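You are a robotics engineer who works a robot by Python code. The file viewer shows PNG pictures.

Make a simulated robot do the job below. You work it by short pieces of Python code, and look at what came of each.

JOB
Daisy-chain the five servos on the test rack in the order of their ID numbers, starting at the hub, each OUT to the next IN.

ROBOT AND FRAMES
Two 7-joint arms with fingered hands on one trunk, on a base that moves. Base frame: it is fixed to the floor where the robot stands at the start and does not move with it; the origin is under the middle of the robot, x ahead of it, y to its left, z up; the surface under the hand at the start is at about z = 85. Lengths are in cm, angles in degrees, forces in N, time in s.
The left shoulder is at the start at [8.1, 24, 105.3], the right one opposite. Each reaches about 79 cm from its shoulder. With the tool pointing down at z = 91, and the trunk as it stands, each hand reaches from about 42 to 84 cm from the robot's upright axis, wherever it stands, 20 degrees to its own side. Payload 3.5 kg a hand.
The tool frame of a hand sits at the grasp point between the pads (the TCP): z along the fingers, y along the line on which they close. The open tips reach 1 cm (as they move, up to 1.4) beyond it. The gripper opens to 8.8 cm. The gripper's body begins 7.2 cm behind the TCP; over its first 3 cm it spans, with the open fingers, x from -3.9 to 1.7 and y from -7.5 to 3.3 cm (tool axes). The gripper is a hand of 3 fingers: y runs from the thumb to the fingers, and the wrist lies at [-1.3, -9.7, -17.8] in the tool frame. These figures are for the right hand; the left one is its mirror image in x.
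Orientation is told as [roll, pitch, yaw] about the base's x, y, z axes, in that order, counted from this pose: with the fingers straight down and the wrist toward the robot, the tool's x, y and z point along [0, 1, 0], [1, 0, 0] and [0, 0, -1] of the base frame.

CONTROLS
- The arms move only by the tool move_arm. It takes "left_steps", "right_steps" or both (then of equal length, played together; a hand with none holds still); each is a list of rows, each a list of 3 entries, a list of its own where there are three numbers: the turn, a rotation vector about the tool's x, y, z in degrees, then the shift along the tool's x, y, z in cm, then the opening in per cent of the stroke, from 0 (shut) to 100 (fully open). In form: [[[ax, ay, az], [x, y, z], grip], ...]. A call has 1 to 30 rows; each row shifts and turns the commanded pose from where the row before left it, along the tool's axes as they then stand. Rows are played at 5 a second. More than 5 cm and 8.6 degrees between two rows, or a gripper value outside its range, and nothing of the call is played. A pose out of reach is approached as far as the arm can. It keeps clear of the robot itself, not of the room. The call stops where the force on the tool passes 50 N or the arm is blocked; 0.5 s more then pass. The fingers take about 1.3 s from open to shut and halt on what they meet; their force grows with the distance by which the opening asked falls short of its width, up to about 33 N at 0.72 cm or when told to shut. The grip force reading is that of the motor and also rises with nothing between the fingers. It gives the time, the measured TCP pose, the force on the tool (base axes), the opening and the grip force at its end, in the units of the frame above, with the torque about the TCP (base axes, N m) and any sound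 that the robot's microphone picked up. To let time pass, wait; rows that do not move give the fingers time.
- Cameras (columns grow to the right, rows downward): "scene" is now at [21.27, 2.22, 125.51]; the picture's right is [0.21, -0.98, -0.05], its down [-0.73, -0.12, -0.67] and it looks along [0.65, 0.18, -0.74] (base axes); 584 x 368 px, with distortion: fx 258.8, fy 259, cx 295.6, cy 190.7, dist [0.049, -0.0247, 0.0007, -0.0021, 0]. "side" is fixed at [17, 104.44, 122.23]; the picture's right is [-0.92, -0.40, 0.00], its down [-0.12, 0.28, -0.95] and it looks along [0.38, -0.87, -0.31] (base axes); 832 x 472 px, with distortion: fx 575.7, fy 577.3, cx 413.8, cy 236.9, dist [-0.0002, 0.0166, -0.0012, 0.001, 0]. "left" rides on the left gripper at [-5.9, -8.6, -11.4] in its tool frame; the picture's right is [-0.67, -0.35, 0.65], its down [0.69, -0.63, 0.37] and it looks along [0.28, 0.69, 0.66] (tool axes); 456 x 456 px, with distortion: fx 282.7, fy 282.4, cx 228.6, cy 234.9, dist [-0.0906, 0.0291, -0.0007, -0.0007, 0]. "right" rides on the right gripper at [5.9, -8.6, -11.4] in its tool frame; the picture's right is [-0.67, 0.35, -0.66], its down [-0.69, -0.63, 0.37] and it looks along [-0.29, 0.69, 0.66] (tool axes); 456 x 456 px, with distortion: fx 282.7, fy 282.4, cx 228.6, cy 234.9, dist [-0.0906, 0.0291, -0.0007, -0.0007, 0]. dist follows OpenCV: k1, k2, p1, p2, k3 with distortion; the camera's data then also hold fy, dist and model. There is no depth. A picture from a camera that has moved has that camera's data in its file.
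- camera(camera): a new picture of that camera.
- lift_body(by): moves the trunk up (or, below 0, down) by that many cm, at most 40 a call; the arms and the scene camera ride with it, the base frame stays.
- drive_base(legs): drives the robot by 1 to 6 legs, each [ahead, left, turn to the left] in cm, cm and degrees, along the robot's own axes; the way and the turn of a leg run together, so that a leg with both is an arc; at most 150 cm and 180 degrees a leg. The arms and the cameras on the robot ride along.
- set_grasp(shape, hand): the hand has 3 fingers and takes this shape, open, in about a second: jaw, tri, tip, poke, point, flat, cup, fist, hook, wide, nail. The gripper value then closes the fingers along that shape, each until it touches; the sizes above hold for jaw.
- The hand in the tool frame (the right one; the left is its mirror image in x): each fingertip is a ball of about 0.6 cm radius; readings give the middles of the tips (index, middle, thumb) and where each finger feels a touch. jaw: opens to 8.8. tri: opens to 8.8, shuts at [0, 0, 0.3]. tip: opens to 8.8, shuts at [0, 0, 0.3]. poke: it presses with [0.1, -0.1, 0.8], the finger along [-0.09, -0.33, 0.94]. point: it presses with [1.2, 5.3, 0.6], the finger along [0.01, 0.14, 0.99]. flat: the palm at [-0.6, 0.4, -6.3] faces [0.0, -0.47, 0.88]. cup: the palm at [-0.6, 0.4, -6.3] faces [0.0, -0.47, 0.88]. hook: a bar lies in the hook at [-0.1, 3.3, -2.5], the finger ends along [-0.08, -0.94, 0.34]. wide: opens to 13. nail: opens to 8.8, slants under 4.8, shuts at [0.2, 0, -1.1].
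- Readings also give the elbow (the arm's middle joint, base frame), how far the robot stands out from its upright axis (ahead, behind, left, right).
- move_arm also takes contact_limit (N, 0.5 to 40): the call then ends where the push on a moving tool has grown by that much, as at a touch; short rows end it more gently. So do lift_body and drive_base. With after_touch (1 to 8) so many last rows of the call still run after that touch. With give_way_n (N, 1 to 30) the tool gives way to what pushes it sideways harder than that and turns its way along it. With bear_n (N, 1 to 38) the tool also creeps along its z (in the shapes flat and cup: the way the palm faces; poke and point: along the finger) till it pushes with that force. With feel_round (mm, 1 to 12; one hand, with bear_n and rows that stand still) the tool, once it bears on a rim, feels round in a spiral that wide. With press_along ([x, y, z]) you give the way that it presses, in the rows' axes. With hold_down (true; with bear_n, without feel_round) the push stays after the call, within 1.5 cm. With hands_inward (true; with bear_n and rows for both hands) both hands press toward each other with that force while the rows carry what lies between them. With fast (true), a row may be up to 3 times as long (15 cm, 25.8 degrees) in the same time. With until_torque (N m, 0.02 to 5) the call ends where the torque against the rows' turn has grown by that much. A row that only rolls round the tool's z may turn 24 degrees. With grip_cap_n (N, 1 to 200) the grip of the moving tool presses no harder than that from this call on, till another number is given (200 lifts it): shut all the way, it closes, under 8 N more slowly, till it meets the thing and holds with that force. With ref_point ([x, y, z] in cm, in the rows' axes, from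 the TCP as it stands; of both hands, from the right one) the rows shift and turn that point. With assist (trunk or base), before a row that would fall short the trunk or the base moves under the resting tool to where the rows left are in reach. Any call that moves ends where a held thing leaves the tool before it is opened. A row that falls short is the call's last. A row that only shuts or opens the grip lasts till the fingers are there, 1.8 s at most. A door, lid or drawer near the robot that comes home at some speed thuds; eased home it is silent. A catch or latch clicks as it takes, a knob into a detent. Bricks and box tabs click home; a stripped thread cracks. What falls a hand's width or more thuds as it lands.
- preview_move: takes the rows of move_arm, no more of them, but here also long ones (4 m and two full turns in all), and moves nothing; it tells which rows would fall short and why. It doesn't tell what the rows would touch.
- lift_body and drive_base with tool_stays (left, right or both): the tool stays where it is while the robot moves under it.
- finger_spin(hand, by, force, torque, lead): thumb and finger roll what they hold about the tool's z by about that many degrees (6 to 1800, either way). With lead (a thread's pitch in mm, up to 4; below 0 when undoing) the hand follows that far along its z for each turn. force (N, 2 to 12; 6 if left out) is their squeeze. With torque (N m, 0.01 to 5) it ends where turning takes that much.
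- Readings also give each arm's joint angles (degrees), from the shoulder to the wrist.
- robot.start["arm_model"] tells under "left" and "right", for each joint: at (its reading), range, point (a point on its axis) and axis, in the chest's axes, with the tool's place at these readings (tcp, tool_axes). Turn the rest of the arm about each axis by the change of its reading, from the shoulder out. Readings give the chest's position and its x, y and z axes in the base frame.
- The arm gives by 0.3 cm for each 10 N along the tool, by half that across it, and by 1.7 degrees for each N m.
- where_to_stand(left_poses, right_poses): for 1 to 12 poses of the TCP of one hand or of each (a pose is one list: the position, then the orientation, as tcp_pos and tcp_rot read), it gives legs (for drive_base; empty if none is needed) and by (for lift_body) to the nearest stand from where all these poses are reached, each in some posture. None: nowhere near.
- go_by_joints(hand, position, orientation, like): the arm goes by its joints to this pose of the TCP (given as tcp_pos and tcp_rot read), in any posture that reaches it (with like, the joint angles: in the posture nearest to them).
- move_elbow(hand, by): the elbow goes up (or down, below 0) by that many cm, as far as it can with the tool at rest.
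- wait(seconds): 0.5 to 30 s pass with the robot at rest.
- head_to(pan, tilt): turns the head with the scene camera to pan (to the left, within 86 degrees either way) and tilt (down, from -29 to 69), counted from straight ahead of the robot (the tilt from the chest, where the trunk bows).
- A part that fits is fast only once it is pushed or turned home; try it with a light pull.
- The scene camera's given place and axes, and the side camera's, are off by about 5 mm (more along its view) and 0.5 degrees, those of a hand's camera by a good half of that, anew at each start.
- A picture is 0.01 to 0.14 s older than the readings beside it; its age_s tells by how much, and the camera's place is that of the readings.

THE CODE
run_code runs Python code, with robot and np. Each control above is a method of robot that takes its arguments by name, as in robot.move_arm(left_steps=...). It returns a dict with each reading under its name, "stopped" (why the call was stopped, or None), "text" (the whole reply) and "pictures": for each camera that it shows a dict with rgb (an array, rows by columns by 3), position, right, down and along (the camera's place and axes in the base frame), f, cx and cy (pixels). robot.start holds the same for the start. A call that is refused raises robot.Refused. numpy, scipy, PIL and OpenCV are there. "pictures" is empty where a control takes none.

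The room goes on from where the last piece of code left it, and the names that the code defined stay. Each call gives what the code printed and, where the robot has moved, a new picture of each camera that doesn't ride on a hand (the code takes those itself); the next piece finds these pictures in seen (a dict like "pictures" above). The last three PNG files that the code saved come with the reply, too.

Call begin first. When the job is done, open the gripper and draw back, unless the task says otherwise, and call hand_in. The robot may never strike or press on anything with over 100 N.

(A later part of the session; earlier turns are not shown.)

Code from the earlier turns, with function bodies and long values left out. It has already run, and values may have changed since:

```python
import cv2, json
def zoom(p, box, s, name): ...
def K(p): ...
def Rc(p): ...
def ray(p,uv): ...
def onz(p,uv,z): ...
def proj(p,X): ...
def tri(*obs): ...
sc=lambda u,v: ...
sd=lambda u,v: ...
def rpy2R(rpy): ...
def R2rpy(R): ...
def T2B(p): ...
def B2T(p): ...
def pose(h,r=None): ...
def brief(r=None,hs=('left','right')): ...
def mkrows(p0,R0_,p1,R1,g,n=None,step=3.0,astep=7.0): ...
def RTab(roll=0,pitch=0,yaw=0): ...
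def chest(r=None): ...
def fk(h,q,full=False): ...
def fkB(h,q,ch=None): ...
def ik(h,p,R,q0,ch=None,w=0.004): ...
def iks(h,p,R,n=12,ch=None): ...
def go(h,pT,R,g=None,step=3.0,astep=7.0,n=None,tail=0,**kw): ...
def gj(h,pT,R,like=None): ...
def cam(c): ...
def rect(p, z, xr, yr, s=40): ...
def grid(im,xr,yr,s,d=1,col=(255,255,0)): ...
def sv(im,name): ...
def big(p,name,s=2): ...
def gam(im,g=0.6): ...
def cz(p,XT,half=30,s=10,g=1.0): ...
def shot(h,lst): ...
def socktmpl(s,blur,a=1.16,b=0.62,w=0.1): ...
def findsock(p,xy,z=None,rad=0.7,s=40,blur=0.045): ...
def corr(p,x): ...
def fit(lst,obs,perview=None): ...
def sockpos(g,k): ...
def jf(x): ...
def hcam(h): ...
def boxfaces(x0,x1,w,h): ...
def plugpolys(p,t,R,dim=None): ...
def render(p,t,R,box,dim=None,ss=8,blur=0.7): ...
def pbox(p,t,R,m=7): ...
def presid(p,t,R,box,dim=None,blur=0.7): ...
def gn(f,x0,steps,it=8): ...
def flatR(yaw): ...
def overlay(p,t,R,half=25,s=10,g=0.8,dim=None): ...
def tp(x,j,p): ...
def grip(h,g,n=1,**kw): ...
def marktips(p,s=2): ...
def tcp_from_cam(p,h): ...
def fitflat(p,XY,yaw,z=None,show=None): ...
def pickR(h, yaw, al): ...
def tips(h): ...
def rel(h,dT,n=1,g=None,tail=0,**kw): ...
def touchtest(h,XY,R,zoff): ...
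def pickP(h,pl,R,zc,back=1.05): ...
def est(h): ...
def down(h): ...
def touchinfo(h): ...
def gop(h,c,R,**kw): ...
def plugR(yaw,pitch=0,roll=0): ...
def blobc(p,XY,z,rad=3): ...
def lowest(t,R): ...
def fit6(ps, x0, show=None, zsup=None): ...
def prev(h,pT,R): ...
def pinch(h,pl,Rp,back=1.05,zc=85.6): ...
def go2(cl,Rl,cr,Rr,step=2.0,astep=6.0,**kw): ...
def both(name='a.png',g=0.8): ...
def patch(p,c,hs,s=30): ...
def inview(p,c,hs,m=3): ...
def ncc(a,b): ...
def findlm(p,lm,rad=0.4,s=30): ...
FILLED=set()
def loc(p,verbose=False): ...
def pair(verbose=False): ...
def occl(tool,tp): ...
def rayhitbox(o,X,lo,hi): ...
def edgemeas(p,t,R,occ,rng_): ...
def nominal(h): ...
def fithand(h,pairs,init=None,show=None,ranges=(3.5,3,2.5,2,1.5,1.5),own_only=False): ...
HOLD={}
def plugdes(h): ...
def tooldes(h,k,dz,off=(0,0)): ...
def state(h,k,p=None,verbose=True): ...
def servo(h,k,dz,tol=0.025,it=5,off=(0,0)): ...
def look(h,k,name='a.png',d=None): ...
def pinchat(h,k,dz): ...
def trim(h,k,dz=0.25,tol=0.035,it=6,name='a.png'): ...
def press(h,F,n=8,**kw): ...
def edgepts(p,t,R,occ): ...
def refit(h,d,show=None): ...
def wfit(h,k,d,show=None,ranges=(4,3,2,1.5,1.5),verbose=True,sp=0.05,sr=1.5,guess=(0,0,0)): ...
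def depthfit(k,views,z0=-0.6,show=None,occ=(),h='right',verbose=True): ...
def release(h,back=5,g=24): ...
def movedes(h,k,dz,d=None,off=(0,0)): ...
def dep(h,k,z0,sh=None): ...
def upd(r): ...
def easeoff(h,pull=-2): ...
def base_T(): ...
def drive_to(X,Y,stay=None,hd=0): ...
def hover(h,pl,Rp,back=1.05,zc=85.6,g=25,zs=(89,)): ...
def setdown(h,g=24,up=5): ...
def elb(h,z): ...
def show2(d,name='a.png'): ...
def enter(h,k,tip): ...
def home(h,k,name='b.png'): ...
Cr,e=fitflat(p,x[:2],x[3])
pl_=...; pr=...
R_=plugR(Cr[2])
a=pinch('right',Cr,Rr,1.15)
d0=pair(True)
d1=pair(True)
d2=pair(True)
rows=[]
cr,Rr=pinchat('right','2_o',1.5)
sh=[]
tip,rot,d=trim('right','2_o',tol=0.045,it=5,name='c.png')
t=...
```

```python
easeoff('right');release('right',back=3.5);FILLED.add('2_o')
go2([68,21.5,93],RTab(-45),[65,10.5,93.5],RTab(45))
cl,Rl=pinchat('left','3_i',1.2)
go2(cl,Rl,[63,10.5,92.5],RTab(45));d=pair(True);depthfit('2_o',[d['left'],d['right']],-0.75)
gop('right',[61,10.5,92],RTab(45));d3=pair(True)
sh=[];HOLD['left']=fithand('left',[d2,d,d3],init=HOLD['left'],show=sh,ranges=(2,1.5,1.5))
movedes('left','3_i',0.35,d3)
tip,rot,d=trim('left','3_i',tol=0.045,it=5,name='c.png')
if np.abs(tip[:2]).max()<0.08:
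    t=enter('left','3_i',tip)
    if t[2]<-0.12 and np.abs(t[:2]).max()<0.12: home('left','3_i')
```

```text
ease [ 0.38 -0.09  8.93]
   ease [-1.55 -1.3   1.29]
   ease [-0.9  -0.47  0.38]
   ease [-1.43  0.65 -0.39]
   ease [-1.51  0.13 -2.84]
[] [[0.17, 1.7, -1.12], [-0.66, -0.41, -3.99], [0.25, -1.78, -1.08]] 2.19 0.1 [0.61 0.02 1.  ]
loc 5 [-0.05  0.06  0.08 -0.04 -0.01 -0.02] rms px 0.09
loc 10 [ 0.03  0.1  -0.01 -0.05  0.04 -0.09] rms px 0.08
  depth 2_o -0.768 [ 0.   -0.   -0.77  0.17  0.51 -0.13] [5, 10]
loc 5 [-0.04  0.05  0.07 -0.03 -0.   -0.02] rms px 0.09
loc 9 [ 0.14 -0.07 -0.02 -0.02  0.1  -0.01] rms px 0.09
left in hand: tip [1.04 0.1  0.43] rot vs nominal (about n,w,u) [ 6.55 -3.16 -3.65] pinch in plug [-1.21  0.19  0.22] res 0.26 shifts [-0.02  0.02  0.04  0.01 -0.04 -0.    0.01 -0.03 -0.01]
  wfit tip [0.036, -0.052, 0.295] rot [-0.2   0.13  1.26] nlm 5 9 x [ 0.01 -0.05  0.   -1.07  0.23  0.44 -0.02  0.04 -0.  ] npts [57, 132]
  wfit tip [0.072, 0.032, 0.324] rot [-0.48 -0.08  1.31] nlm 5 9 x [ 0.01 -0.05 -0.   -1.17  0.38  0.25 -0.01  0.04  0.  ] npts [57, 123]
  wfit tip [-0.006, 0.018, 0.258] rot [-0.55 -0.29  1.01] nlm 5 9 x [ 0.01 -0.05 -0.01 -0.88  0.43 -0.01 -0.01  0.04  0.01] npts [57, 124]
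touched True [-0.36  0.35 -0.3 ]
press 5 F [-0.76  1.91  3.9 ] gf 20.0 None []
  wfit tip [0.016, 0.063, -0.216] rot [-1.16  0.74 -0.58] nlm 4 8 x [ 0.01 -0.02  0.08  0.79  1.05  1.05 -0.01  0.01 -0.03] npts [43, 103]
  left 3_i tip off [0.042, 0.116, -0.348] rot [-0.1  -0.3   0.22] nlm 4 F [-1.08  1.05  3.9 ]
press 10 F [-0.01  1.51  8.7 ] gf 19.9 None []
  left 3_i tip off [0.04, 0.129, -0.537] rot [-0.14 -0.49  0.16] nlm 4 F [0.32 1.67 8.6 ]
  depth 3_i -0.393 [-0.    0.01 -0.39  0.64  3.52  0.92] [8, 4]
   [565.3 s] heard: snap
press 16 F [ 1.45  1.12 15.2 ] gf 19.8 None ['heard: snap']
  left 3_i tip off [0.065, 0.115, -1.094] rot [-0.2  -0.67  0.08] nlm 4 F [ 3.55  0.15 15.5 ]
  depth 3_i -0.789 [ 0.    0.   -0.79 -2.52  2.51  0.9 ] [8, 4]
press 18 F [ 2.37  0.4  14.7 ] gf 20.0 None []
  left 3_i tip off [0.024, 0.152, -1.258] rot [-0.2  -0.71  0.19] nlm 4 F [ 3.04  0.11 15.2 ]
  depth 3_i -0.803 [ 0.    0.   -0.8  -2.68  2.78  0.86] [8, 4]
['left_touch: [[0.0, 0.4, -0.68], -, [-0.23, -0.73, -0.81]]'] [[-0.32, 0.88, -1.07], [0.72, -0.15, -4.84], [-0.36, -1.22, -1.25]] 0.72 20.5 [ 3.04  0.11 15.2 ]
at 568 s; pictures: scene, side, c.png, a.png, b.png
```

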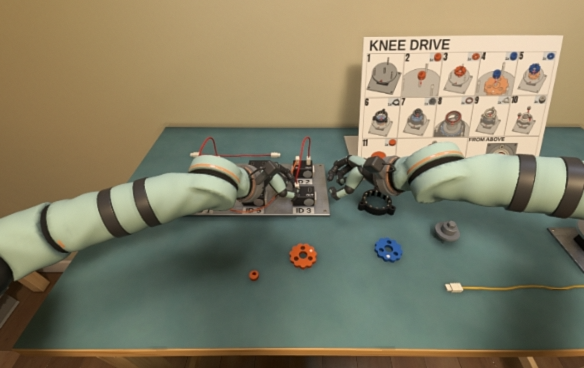

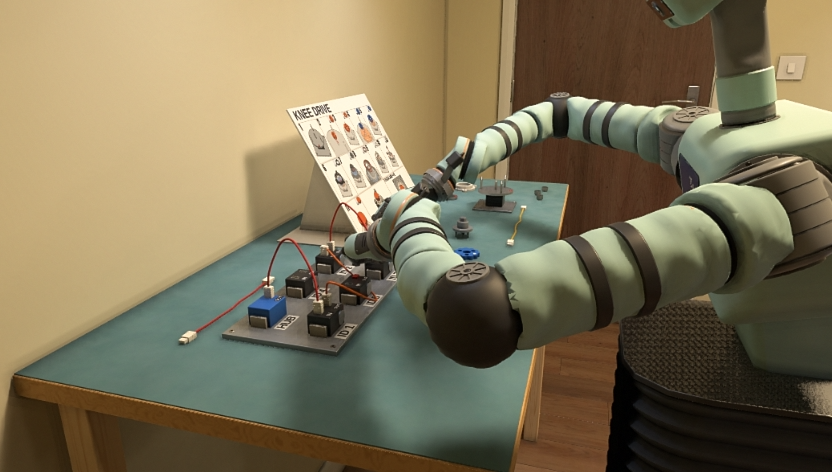

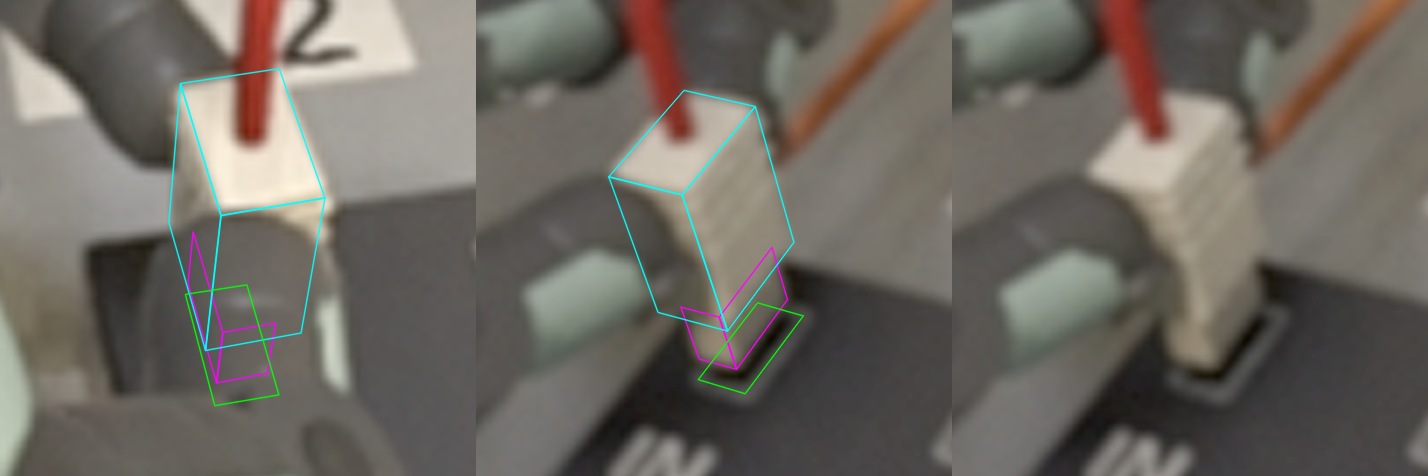

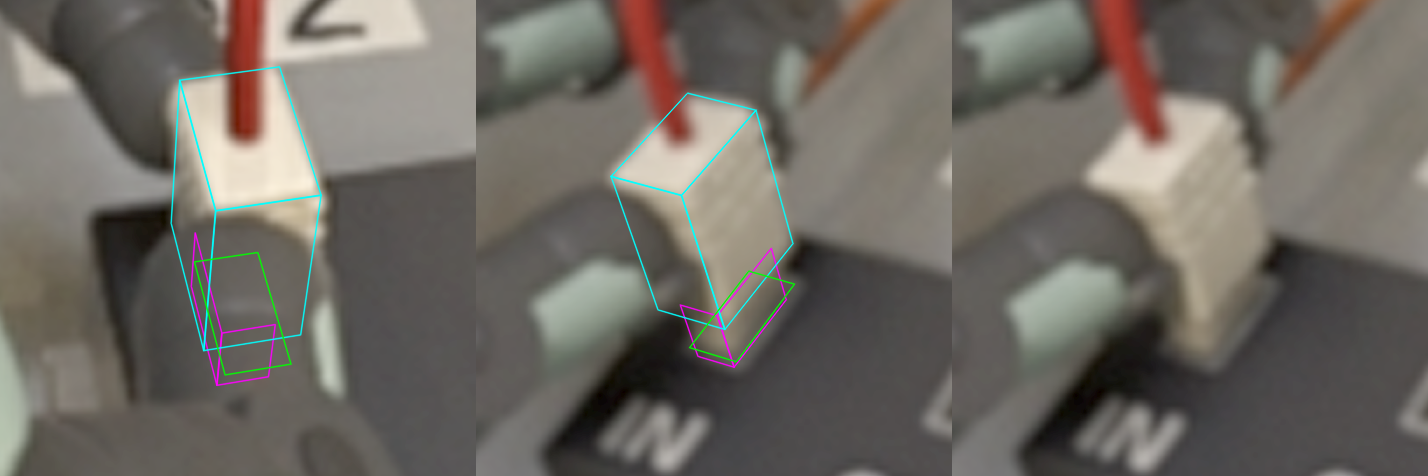

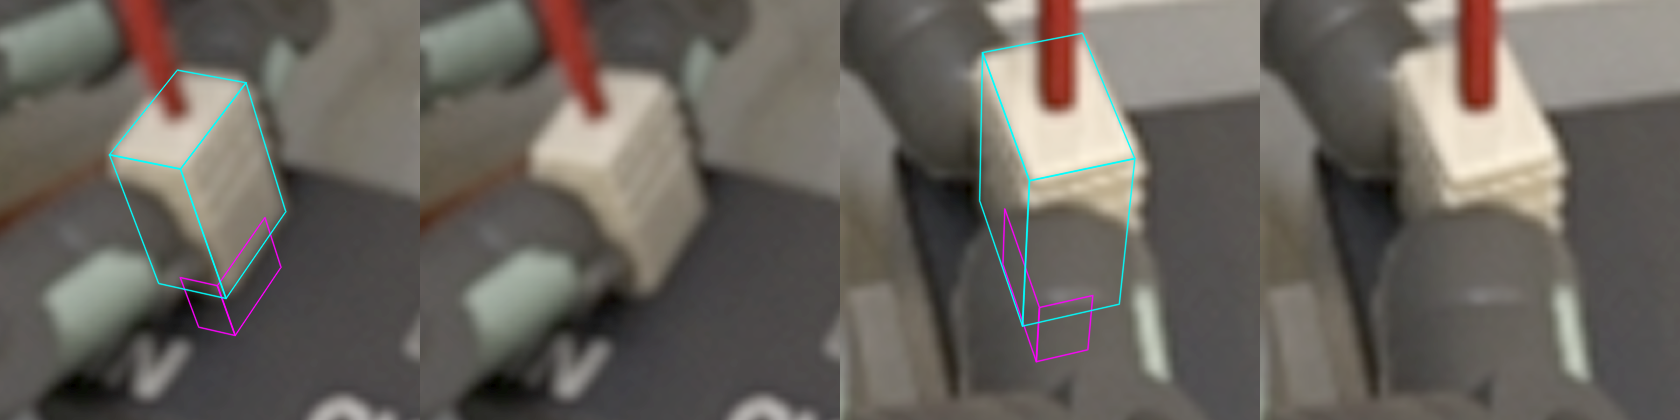

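```python
easeoff('left');release('left');FILLED.add('3_i')
d=pair();depthfit('3_i',[d['left'],d['right']],-0.75,h='left')
go2([58,26,103],RTab(-30),[56,8,103],RTab(20));drive_to(6,32);brief()
go2([70,47,103],RTab(-30),[70,22,103],RTab(0));brief()
prev('left',[79.4,43.3,85],RTab(-30));prev('right',[79.4,23.2,85],RTab(0))
go2([78,47,94],RTab(-30),[78,21.5,94],RTab(0));brief()
pl_,pr=both();pl_=loc(pl_,True);pr=loc(pr,True);sh=[]
Al,e=fitflat(pl_,[79.4,44],90,show=sh);print(Al,e);Ar,e=fitflat(pr,[79.4,22.4],-90,show=sh);print(Ar,e);sv(np.hstack(sh),'c.png')
```

```text
ease [0.41 1.71 7.74]
   ease [-0.64  0.36  0.98]
   ease [ 0.33 -0.07  0.72]
   ease [-0.56  0.23 -2.28]
[] [[-0.24, 1.59, -1.06], [0.86, -0.26, -4.02], [-0.21, -1.78, -1.17]] 2.04 0.1 [ 0.21  0.07 -0.4 ]
  depth 3_i -0.770 [ 0.   -0.   -0.77 -3.2  -0.61  2.1 ] [9, 10]
base (array([ 5.96, 32.09]), np.float64(-0.1979039407984553)) None
left T [ 61.88  40.78 101.97] rpyT [-29.9   0.   -0.4] F [-0.03 -0.2  -0.3 ] op 2.06 gf 0.1 q [ 96  70 -60 114  95 -71 102] elb [ 38.45  75.77 112.02]
right T [ 60.05  23.39 101.97] rpyT [20.2 -0.1  0.2] F [ 0.07 -0.21 -0.2 ] op 2.16 gf 0.1 q [120  71 -86 117  98 -68 105] elb [ 37.33  -9.68 119.73]
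left T [ 69.89  46.67 102.06] rpyT [-30.    0.3   0. ] F [ 0.24  0.27 -0.4 ] op 2.06 gf 0.0 q [ 93  68 -57  94 103 -68  79] elb [ 39.14  75.35 110.69]
right T [ 70.08  21.82 101.73] rpyT [0.1 0.  0. ] F [ 1.15 -0.45 -0.2 ] op 2.16 gf 0.0 q [122  54 -90  87 104 -81  87] elb [ 41.86  -1.99 119.85]
  > left joints allow a turn about the tool's z of: [110.0, -100.0]
  > right joints allow a turn about the tool's z of: [90.0, -100.0]
every row is in reach
left fingertips at the last pose, as now bent (base frame): [[75.1, 53.6, 85.9], [72.8, 55.6, 88.0], [71.7, 53.2, 86.0]]
every row is in reach
right fingertips at the last pose, as now bent (base frame): [[77.4, 33.4, 86.2], [75.5, 32.3, 89.1], [74.0, 33.0, 86.2]]
left T [78.29 46.72 92.78] rpyT [-30.1  -0.1   0. ] F [1.13 0.16 0.3 ] op 2.06 gf 0.1 q [ 86  53 -57  70  98 -58  60] elb [ 42.81  70.24 105.31]
right T [78.01 21.3  93.04] rpyT [ 0.1 -0.1  0. ] F [ 0.58  0.63 -0.1 ] op 2.16 gf 0.1 q [110  42 -89  65  95 -70  73] elb [ 45.23   2.27 113.06]
  > left joints allow a turn about the tool's z of: [60.0, -70.0]
  > right joints allow a turn about the tool's z of: [50.0, -60.0]
loc: too few 0
loc: too few 1
[79.29 44.68 90.29] 6.9
[ 79.33  22.42 -89.75] 4.1
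at 584 s; pictures: scene, side, a.png, c.png
```

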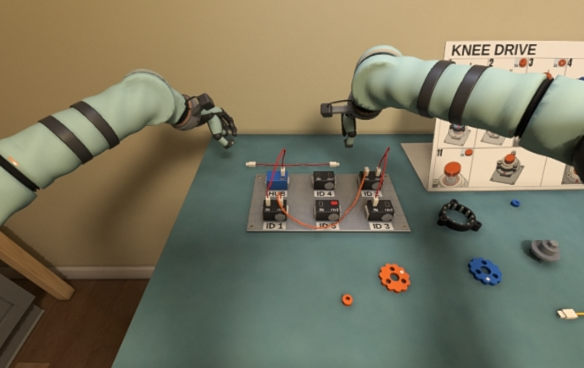

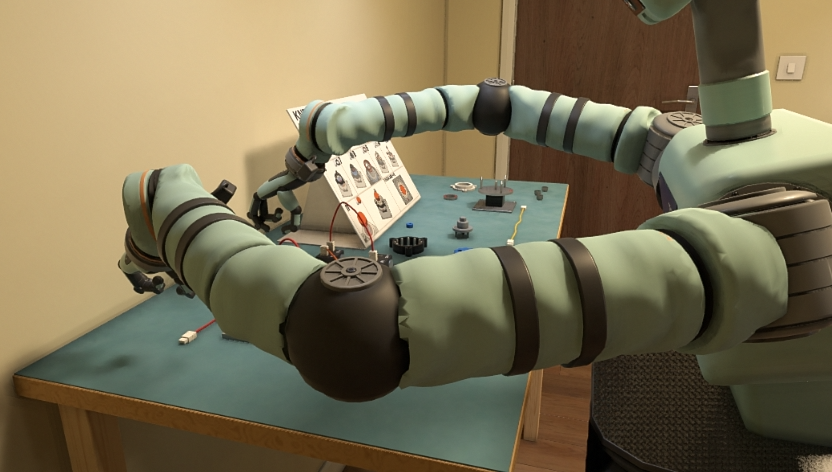

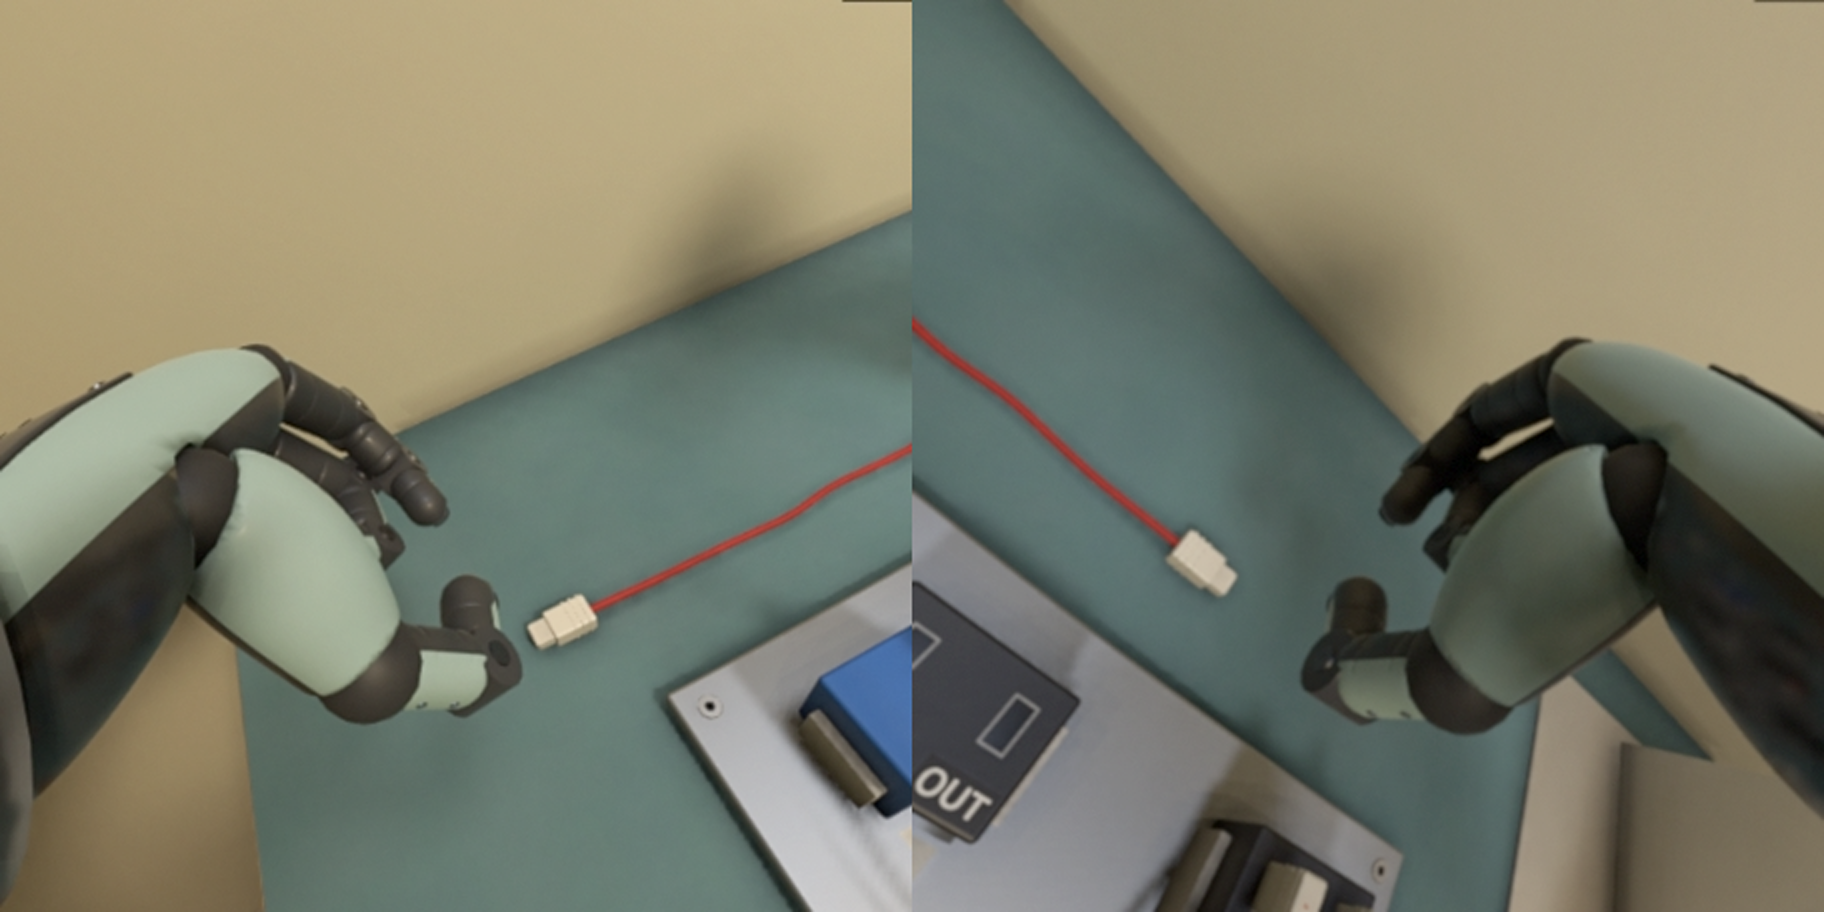

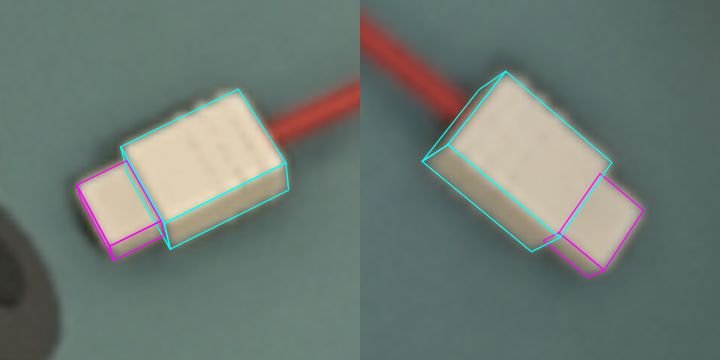

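```python
Rl=pickR('left',Al[2],-20);hover('left',Al,Rl,0.85,zs=(90,),g=23);a=pinch('left',Al,Rl,0.85)
Ar2=[Ar[0]+0.2,Ar[1],Ar[2]];Rr=pickR('right',Ar[2],0);hover('right',Ar2,Rr,0.85,zs=(90,),g=22);brief(hs=['right']);b=pinch('right',Ar2,Rr,0.85)
sv(np.vstack([a,b]),'a.png');brief()
```

```text
corr [-0.15 -0.04  0.  ]
touched True off [-0.18 -0.03  0.1 ] [85.68 85.61]
[] [[-0.25, 1.56, -1.12], [0.86, -0.26, -4.02], [-0.25, -1.69, -1.03]] 2.1 0.1 [ 0.37 -0.25  0.8 ]
['left_touch: [[0.04, 0.78, -0.8], -, [-0.2, -0.64, -1.14]]'] [[-0.32, 0.99, -1.13], [0.69, -0.35, -4.51], [-0.18, -1.13, -1.28]] 0.88 5.1 [ 1.8  -0.13  3.7 ]
['left_touch: [[-0.28, 0.48, -1.09], -, [-0.17, -0.75, -1.13]]'] [[-0.27, 0.95, -1.04], [0.79, -0.17, -4.61], [-0.18, -1.13, -1.28]] 0.8 2.7 [ 0.46 -0.36  0.3 ]
['left_touch: [[-0.07, 0.42, -0.9], -, [-0.14, -0.75, -0.93]]'] [[-0.35, 0.89, -1.04], [0.76, -0.08, -4.89], [-0.18, -1.13, -1.28]] 0.7 9.1 [ 0.47 -0.26  0.8 ]
right T [79.61 23.03 85.59] rpyT [0.1 0.1 0.5] F [0.61 0.02 0.4 ] op 1.98 gf 0.0 q [103  34 -89  55  89 -62  70] elb [ 46.44   4.86 108.6 ]
  > left_touch: [[-0.09, 0.56, -0.77], -, [-0.12, -0.71, -0.85]]
  > right joints allow a turn about the tool's z of: [40.0, -50.0]
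corr [-0.13  0.06 -0.07]
touched True off [-0.1   0.02  0.01] [85.65 85.75]
['right_touch: [[0.5, 1.19, -0.47], -, -]'] [[0.24, 1.45, -1.1], [-0.74, -0.27, -3.99], [0.23, -1.67, -1.2]] 1.97 0.0 [-0.01  0.71  1.  ]
['right_touch: [[0.3, 0.65, -0.63], -, [0.27, -0.72, -1.09]]'] [[0.32, 0.85, -1.05], [-0.67, -0.27, -4.72], [0.23, -1.28, -1.28]] 0.89 5.5 [0.92 0.08 3.8 ]
['right_touch: [[0.16, 0.49, -1.04], -, [0.04, -0.7, -1.01]]'] [[0.33, 0.91, -1.02], [-0.7, -0.24, -4.93], [0.23, -1.28, -1.28]] 0.82 5.4 [-0.45  0.46  0.8 ]
['right_touch: [[0.02, 0.49, -0.72], -, [0.01, -0.69, -0.72]]'] [[0.36, 0.73, -0.93], [-0.7, -0.24, -4.93], [0.24, -1.22, -1.28]] 0.66 19.6 [-1.82 -0.07  0.3 ]
left T [79.14 43.7  85.4 ] rpyT [-20.    0.2   0.4] F [ 0.03  0.2  -1.  ] op 0.69 gf 8.5 q [ 86  44 -63  64  85 -58  65] elb [ 44.62  66.12 102.73]
right T [79.36 23.14 85.48] rpyT [0.1 0.1 0.5] F [-1.82 -0.07  0.3 ] op 0.66 gf 19.6 q [103  34 -89  56  88 -63  71] elb [ 46.56   4.87 108.29]
  > left_touch: [[-0.26, 0.39, -0.84], -, [-0.29, -0.84, -1.05]]
  > right_touch: [[0.02, 0.49, -0.72], -, [0.01, -0.69, -0.72]]
  > right joints allow a turn about the tool's z of: [40.0, -50.0]
at 605 s; pictures: scene, side, a.png
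```

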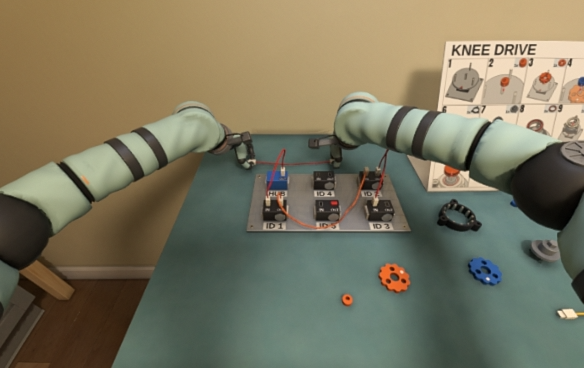

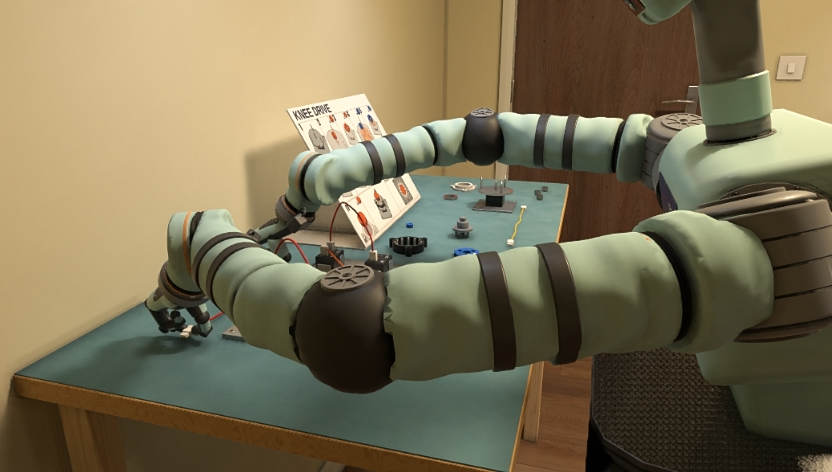

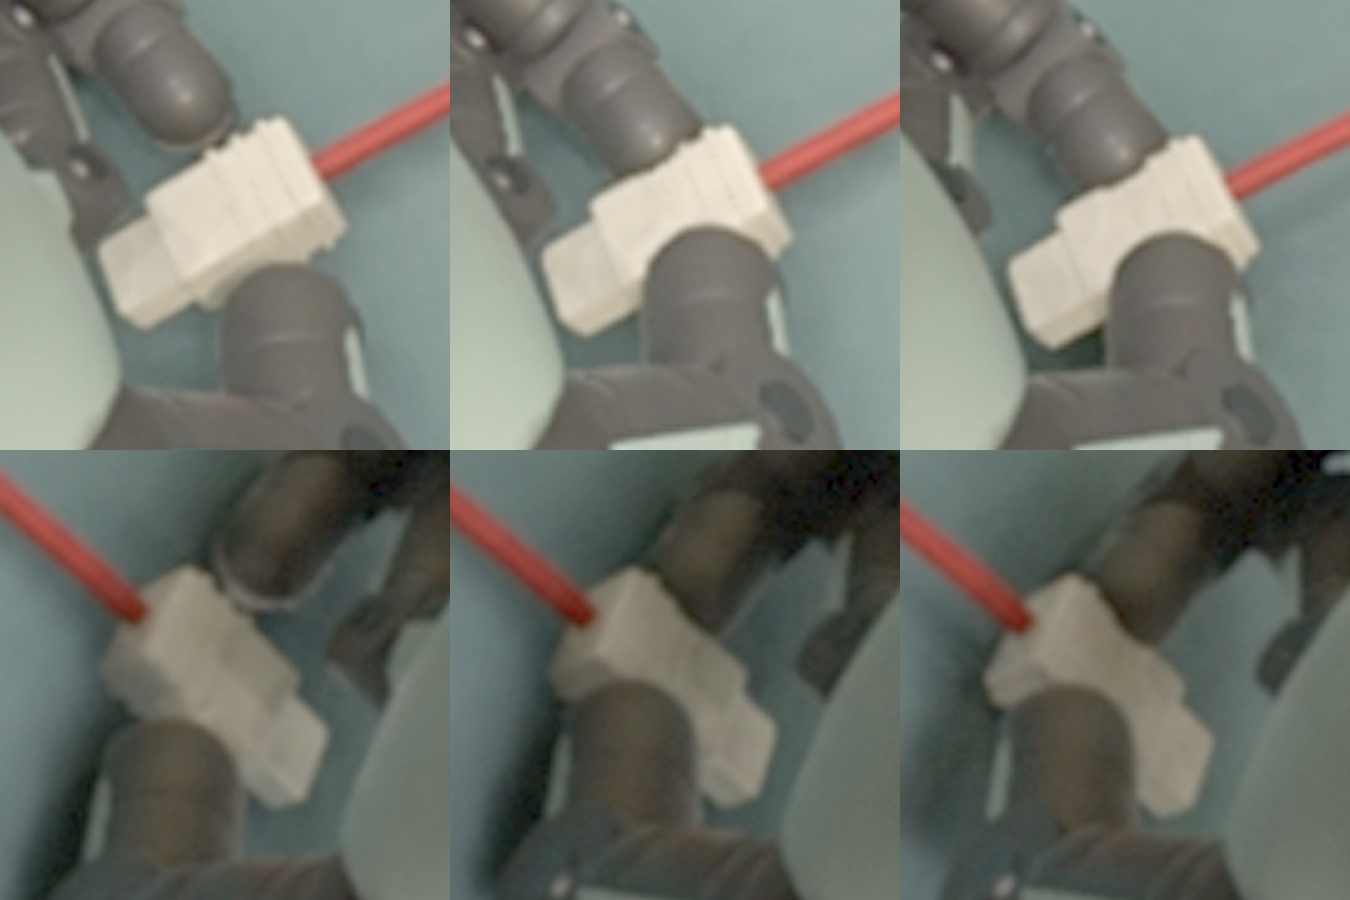

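```python
go2([79.3,43.7,95],Rl,[79.4,23.5,95],Rr)
go2([78,43.7,102.5],Rl,[78,23.5,102.5],Rr);brief()
go2([62,47,102.5],Rl,[62,26.8,102.5],Rr);drive_to(-5,36);brief()
go2([47,50.6,95],Rl,[47,30.4,95],Rr);go2([47,50.7,86.4],Rl,[47,30.4,86.4],Rr,step=1.5);touchinfo('left');touchinfo('right')
setdown('left');setdown('right')
go2([47,50,99],RTab(-10),[47,26,99],RTab(10));brief()
```

```text
left T [ 77.99  43.45 101.64] rpyT [-20.2  -0.3   0.4] F [ 0.11 -0.72 -0.1 ] op 0.67 gf 8.0 q [100  48 -59  66  98 -76  70] elb [ 44.72  66.27 110.68]
right T [ 77.8   23.51 101.42] rpyT [-0.5 -0.4  0.1] F [-0.03 -0.2   0.3 ] op 0.66 gf 20.5 q [116  39 -83  58 102 -81  71] elb [ 44.87   4.63 116.56]
  > left_touch: [[-0.34, 0.45, -0.92], -, [-0.29, -0.8, -0.96]]
  > right_touch: [[0.01, 0.45, -0.74], -, [0.0, -0.75, -0.7]]
  > left joints allow a turn about the tool's z of: [60.0, -60.0]
  > right joints allow a turn about the tool's z of: [50.0, -60.0]
base (array([-4.95, 36.04]), np.float64(-0.1979039407984553)) None
left T [ 50.98  50.88 101.1 ] rpyT [-19.9   0.2   0.1] F [ 0.77 -0.3   0.1 ] op 0.67 gf 8.8 q [ 95  75 -57 114 101 -80  95] elb [ 25.66  81.55 111.95]
right T [ 51.09  30.65 101.49] rpyT [0.3 0.1 0.1] F [ 0.69 -0.9  -0.7 ] op 0.59 gf 20.1 q [125  54 -87 104 106 -91 108] elb [ 30.59   2.38 120.84]
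  > left_touch: [[-0.38, 0.51, -1.04], -, [-0.28, -0.71, -1.17]]
  > right_touch: [[-0.04, 0.4, -0.71], -, [0.13, -0.82, -0.73]]
['left_touch: [[-0.2, 0.52, -1.08], -, [-0.27, -0.66, -1.13]]'] [[-0.28, 0.83, -1.11], [0.76, -0.08, -4.89], [-0.35, -1.16, -1.24]] 0.71 9.1 [-0.79  0.1  -1.1 ]
['right_touch: [[0.06, 0.48, -0.72], -, [-0.02, -0.82, -0.79]]'] [[0.36, 0.73, -0.93], [-0.7, -0.24, -4.93], [0.22, -1.14, -1.09]] 0.58 19.8 [ 0.35 -0.45  0.6 ]
touched True [85.59 85.62]
touched True [85.56 85.64]
left T [46.97 49.98 97.73] rpyT [-9.9  0.   0.1] F [ 0.07 -0.21 -0.1 ] op 2.12 gf 0.1 q [ 97  74 -61 124  98 -92 108] elb [ 26.24  80.78 111.97]
right T [47.01 26.09 97.7 ] rpyT [9.6 0.1 0.1] F [-0.47  1.07  0.  ] op 2.12 gf 0.0 q [117  69 -84 122  96 -80 112] elb [ 27.49  -5.28 118.05]
  > left joints allow a turn about the tool's z of: [120.0, -90.0]
  > right joints allow a turn about the tool's z of: [90.0, -130.0]
at 630 s; pictures: scene, side
```

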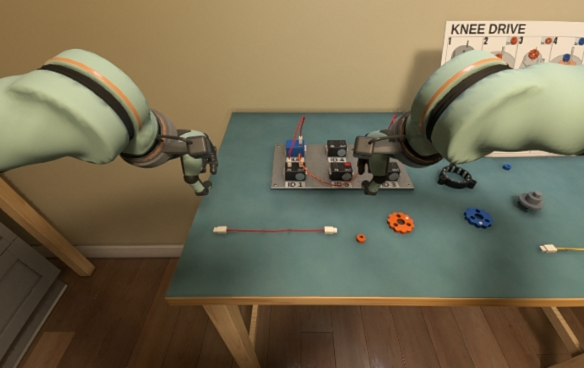

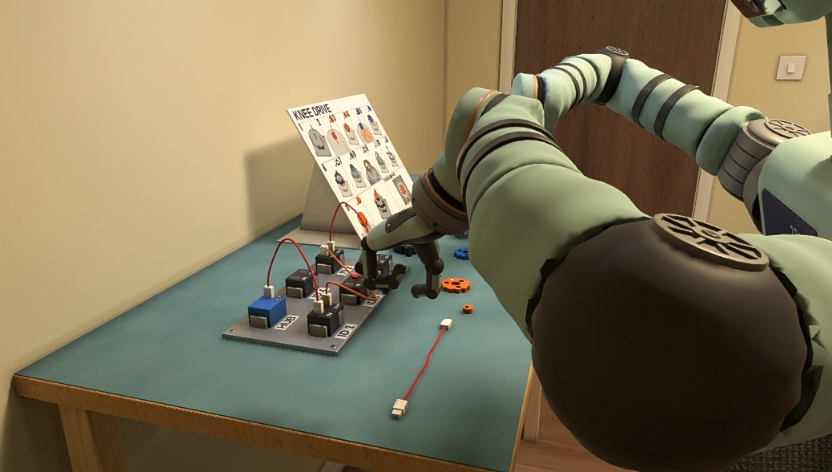

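```python
go2([44,48,101],RTab(0),[44,24,101],RTab(0));drive_to(-8,5)
upd(robot.head_to(pan=-80,tilt=48));s1=cam('scene');upd(robot.head_to(pan=-20,tilt=30));s2=cam('scene');sv(np.hstack([s1['rgb'],s2['rgb']]),'a.png');brief()
```

```text
base (array([-8.53,  5.58]), np.float64(0.0020960592015448754)) None
left T [41.02 17.65 99.97] rpyT [-0.1  0.  -0.1] F [-0.39 -0.66 -0.4 ] op 2.12 gf 0.1 q [ 109   68  -67  126  108 -107  118] elb [ 24.9   46.95 115.77]
right T [41.13 -6.9  99.85] rpyT [ 0.4 -0.4 -0.2] F [ 1.15 -0.45  0.6 ] op 2.12 gf 0.2 q [125  70 -87 127 105 -92 115] elb [ 23.12 -35.77 120.66]
at 637 s; pictures: scene, side, a.png
```

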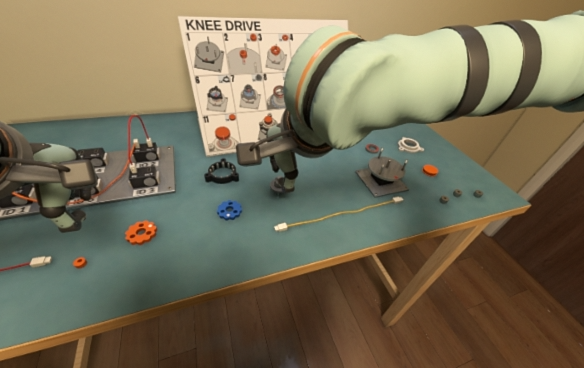

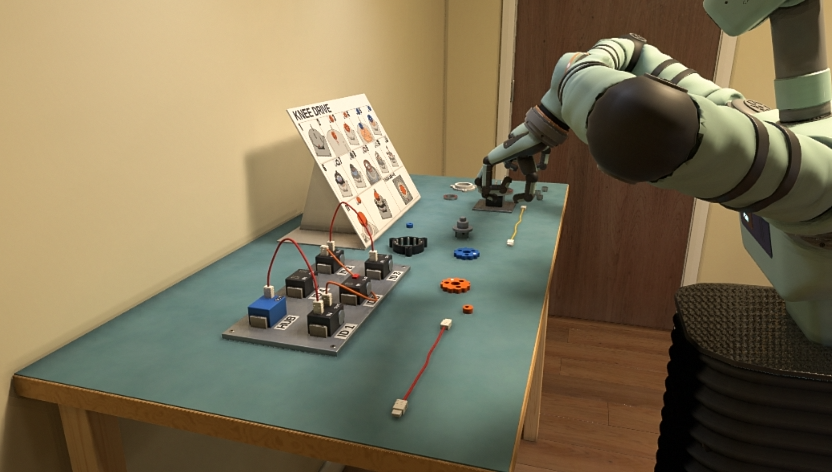

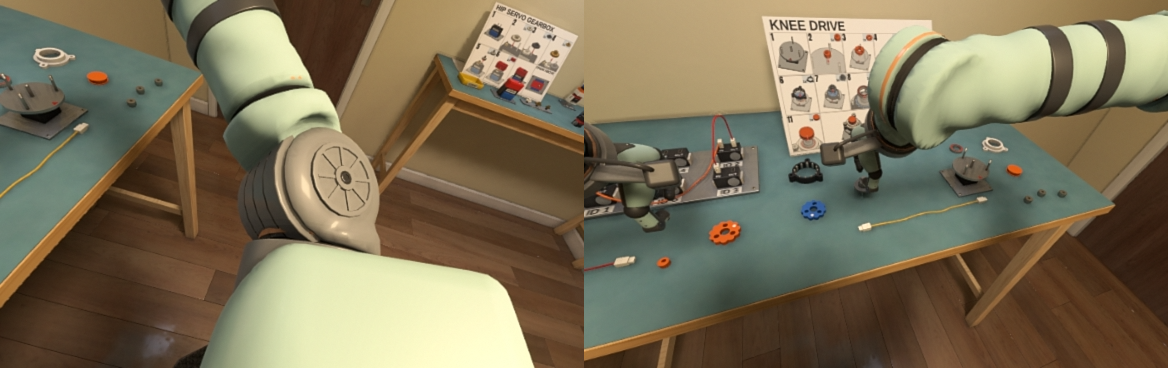

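```python
upd(robot.head_to(pan=0,tilt=30))
drive_to(-8,-14);gop('right',[41,-40,103],RTab(25))
gop('left',[42,-5.5,91],RTab(0));upd(robot.wait(seconds=0.5));p=hcam('left');sh=[]
Yl,e=fitflat(p,[43.1,-8.5],90,show=sh);print(Yl,e);sv(np.hstack(sh),'b.png');big(p,'c.png')
Rp=pickR('left',Yl[2],45);c=pickP('left',Yl,Rp,86.6,1.15);prev('left',c+[0,0,3],Rp)
if e<9:
    hover('left',Yl,Rp,1.15,zs=(91,));brief(hs=['left'])
    e,_,p=est('left');ok=np.abs(e-c).max()<0.6;print(ok)
    if ok: a=pinch('left',Yl,Rp,1.15);sv(a,'a.png')
```

```text
base (array([ -7.67, -14.56]), np.float64(0.20209605920154505)) None
[43.09 -7.74 91.02] 10.1
every row is in reach
left fingertips at the last pose, as now bent (base frame): [[45.6, -3.0, 89.6], [43.8, -4.8, 92.3], [42.2, -3.6, 89.6]]
at 645 s; pictures: scene, side, b.png, c.png
```

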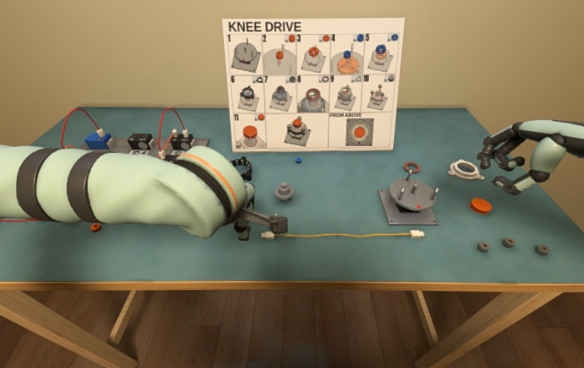

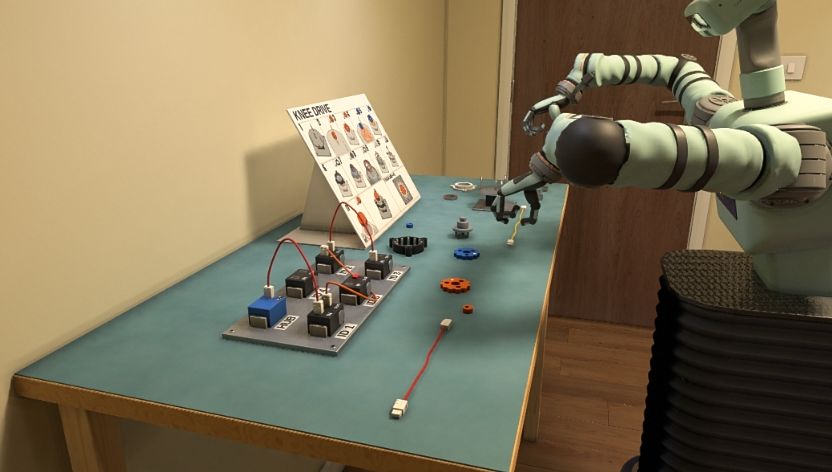

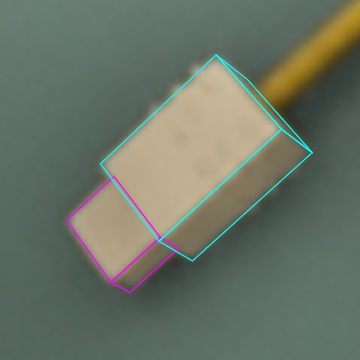

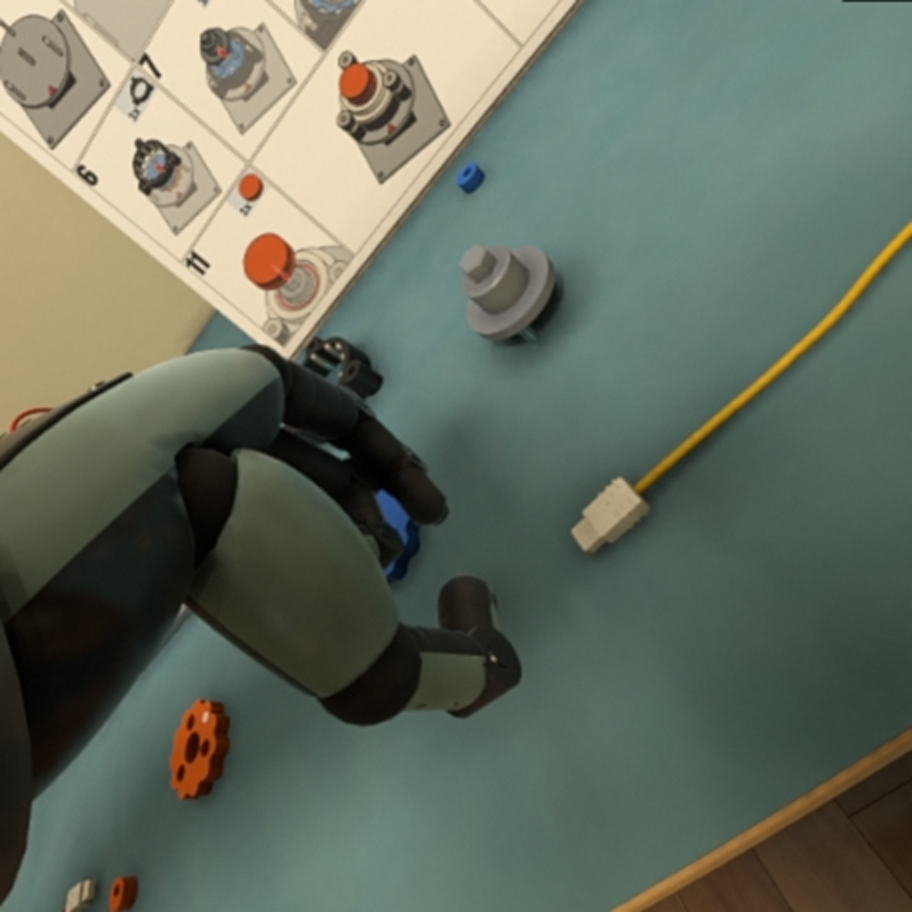

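```python
def presid(p,t,R,box,dim=None,blur=0.7):
    u0,v0,W,H=box;im=p['rgb'][v0:v0+H,u0:u0+W].astype(float).reshape(-1,3)
    o=render(p,t,R,box,dim,blur=blur);sil=sum(o.values());bg=1-sil
    yy,xx=np.mgrid[0:H,0:W];sh=cv2.GaussianBlur(sil,(0,0),4);gy,gx=np.gradient(sh)
    A=np.stack([a.ravel() for a in list(o.values())+[bg,bg*xx/W,bg*yy/H,bg*sh,bg*gx*8,bg*gy*8]],1)
    w=np.where(((im[:,0]>1.7*im[:,2]+15)&(im[:,0]>1.35*im[:,1]))|(im[:,0]>1.9*im[:,2]+15),0.0,1.0)
    w=cv2.erode(w.reshape(H,W).astype(np.float32),np.ones((3,3))).ravel()
    A=A*w[:,None];im=im*w[:,None]
    c=np.linalg.solve(A.T@A+1e-3*np.eye(A.shape[1]),A.T@im);return (A@c-im).ravel()
hover('left',Yl,Rp,1.15,zs=(91,));brief(hs=['left'])
e,_,p=est('left');ok=np.abs(e-c).max()<0.6;print(ok)
if ok:
    a=pinch('left',Yl,Rp,1.15);sv(a,'a.png')
    gop('left',[42.5,-6,88],RTab(20),astep=5,step=1);gop('left',[41.5,0,88.3],RTab(-10),astep=5,step=1);gop('left',[41,4,88.3],RTab(-45,0,-5),astep=5,step=1);touchinfo('left');brief()
```

```text
left T [42.94 -8.13 85.74] rpyT [45.  -0.1  1.1] F [0.1  0.79 0.4 ] op 2.12 gf 0.0 q [ 117   24 -102  100  116 -134  135] elb [ 32.55   5.45 113.06]
  > left joints allow a turn about the tool's z of: [130.0, -30.0]
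True
corr [0.11 0.19 0.17]
touched True off [0.11 0.05 0.12] [85.81 85.95]
[] [[-0.12, 1.72, -1.01], [0.72, -0.29, -3.9], [-0.07, -1.85, -1.17]] 2.13 0.1 [0.09 0.69 0.2 ]
['left_touch: [[-0.32, 0.46, -0.83], -, [-0.37, -0.78, -1.13]]'] [[-0.31, 0.96, -1.11], [0.78, -0.24, -4.17], [-0.23, -1.23, -1.2]] 0.93 5.3 [0.51 0.04 2.  ]
['left_touch: [[-0.2, 0.55, -1.03], -, [-0.12, -0.67, -1.09]]'] [[-0.31, 0.97, -0.92], [0.76, -0.31, -4.48], [-0.23, -1.23, -1.2]] 0.76 2.8 [-0.81  0.   -0.8 ]
['left_touch: [[-0.1, 0.36, -0.78], -, [-0.04, -0.8, -0.84]]'] [[-0.25, 0.75, -0.95], [0.7, -0.26, -4.91], [-0.27, -1.14, -1.12]] 0.57 9.4 [-0.51  0.77  0.1 ]
['left_touch: [[-0.35, 0.35, -0.98], -, [-0.15, -0.84, -1.11]]'] [[-0.25, 0.75, -0.95], [0.7, -0.26, -4.91], [-0.27, -1.14, -1.12]] 0.52 9.0 [ 0.94 -1.33  0.8 ]
left T [40.7   3.32 87.38] rpyT [-45.5  -0.2  -5.1] F [ 0.94 -1.33  0.8 ] op 0.52 gf 9.0 q [ 65  92 -66 128  74 -18  80] elb [ 13.6   37.32 108.37]
right T [ 41.   -39.36 101.84] rpyT [25.3 -0.5 -0.1] F [0.62 0.12 0.2 ] op 2.12 gf 0.0 q [108 107 -79 127 112 -56  72] elb [  8.34 -66.14 116.59]
  > left_touch: [[-0.35, 0.35, -0.98], -, [-0.15, -0.84, -1.11]]
  > left joints allow a turn about the tool's z of: [0.0, -120.0]
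at 663 s; pictures: scene, side, a.png
```

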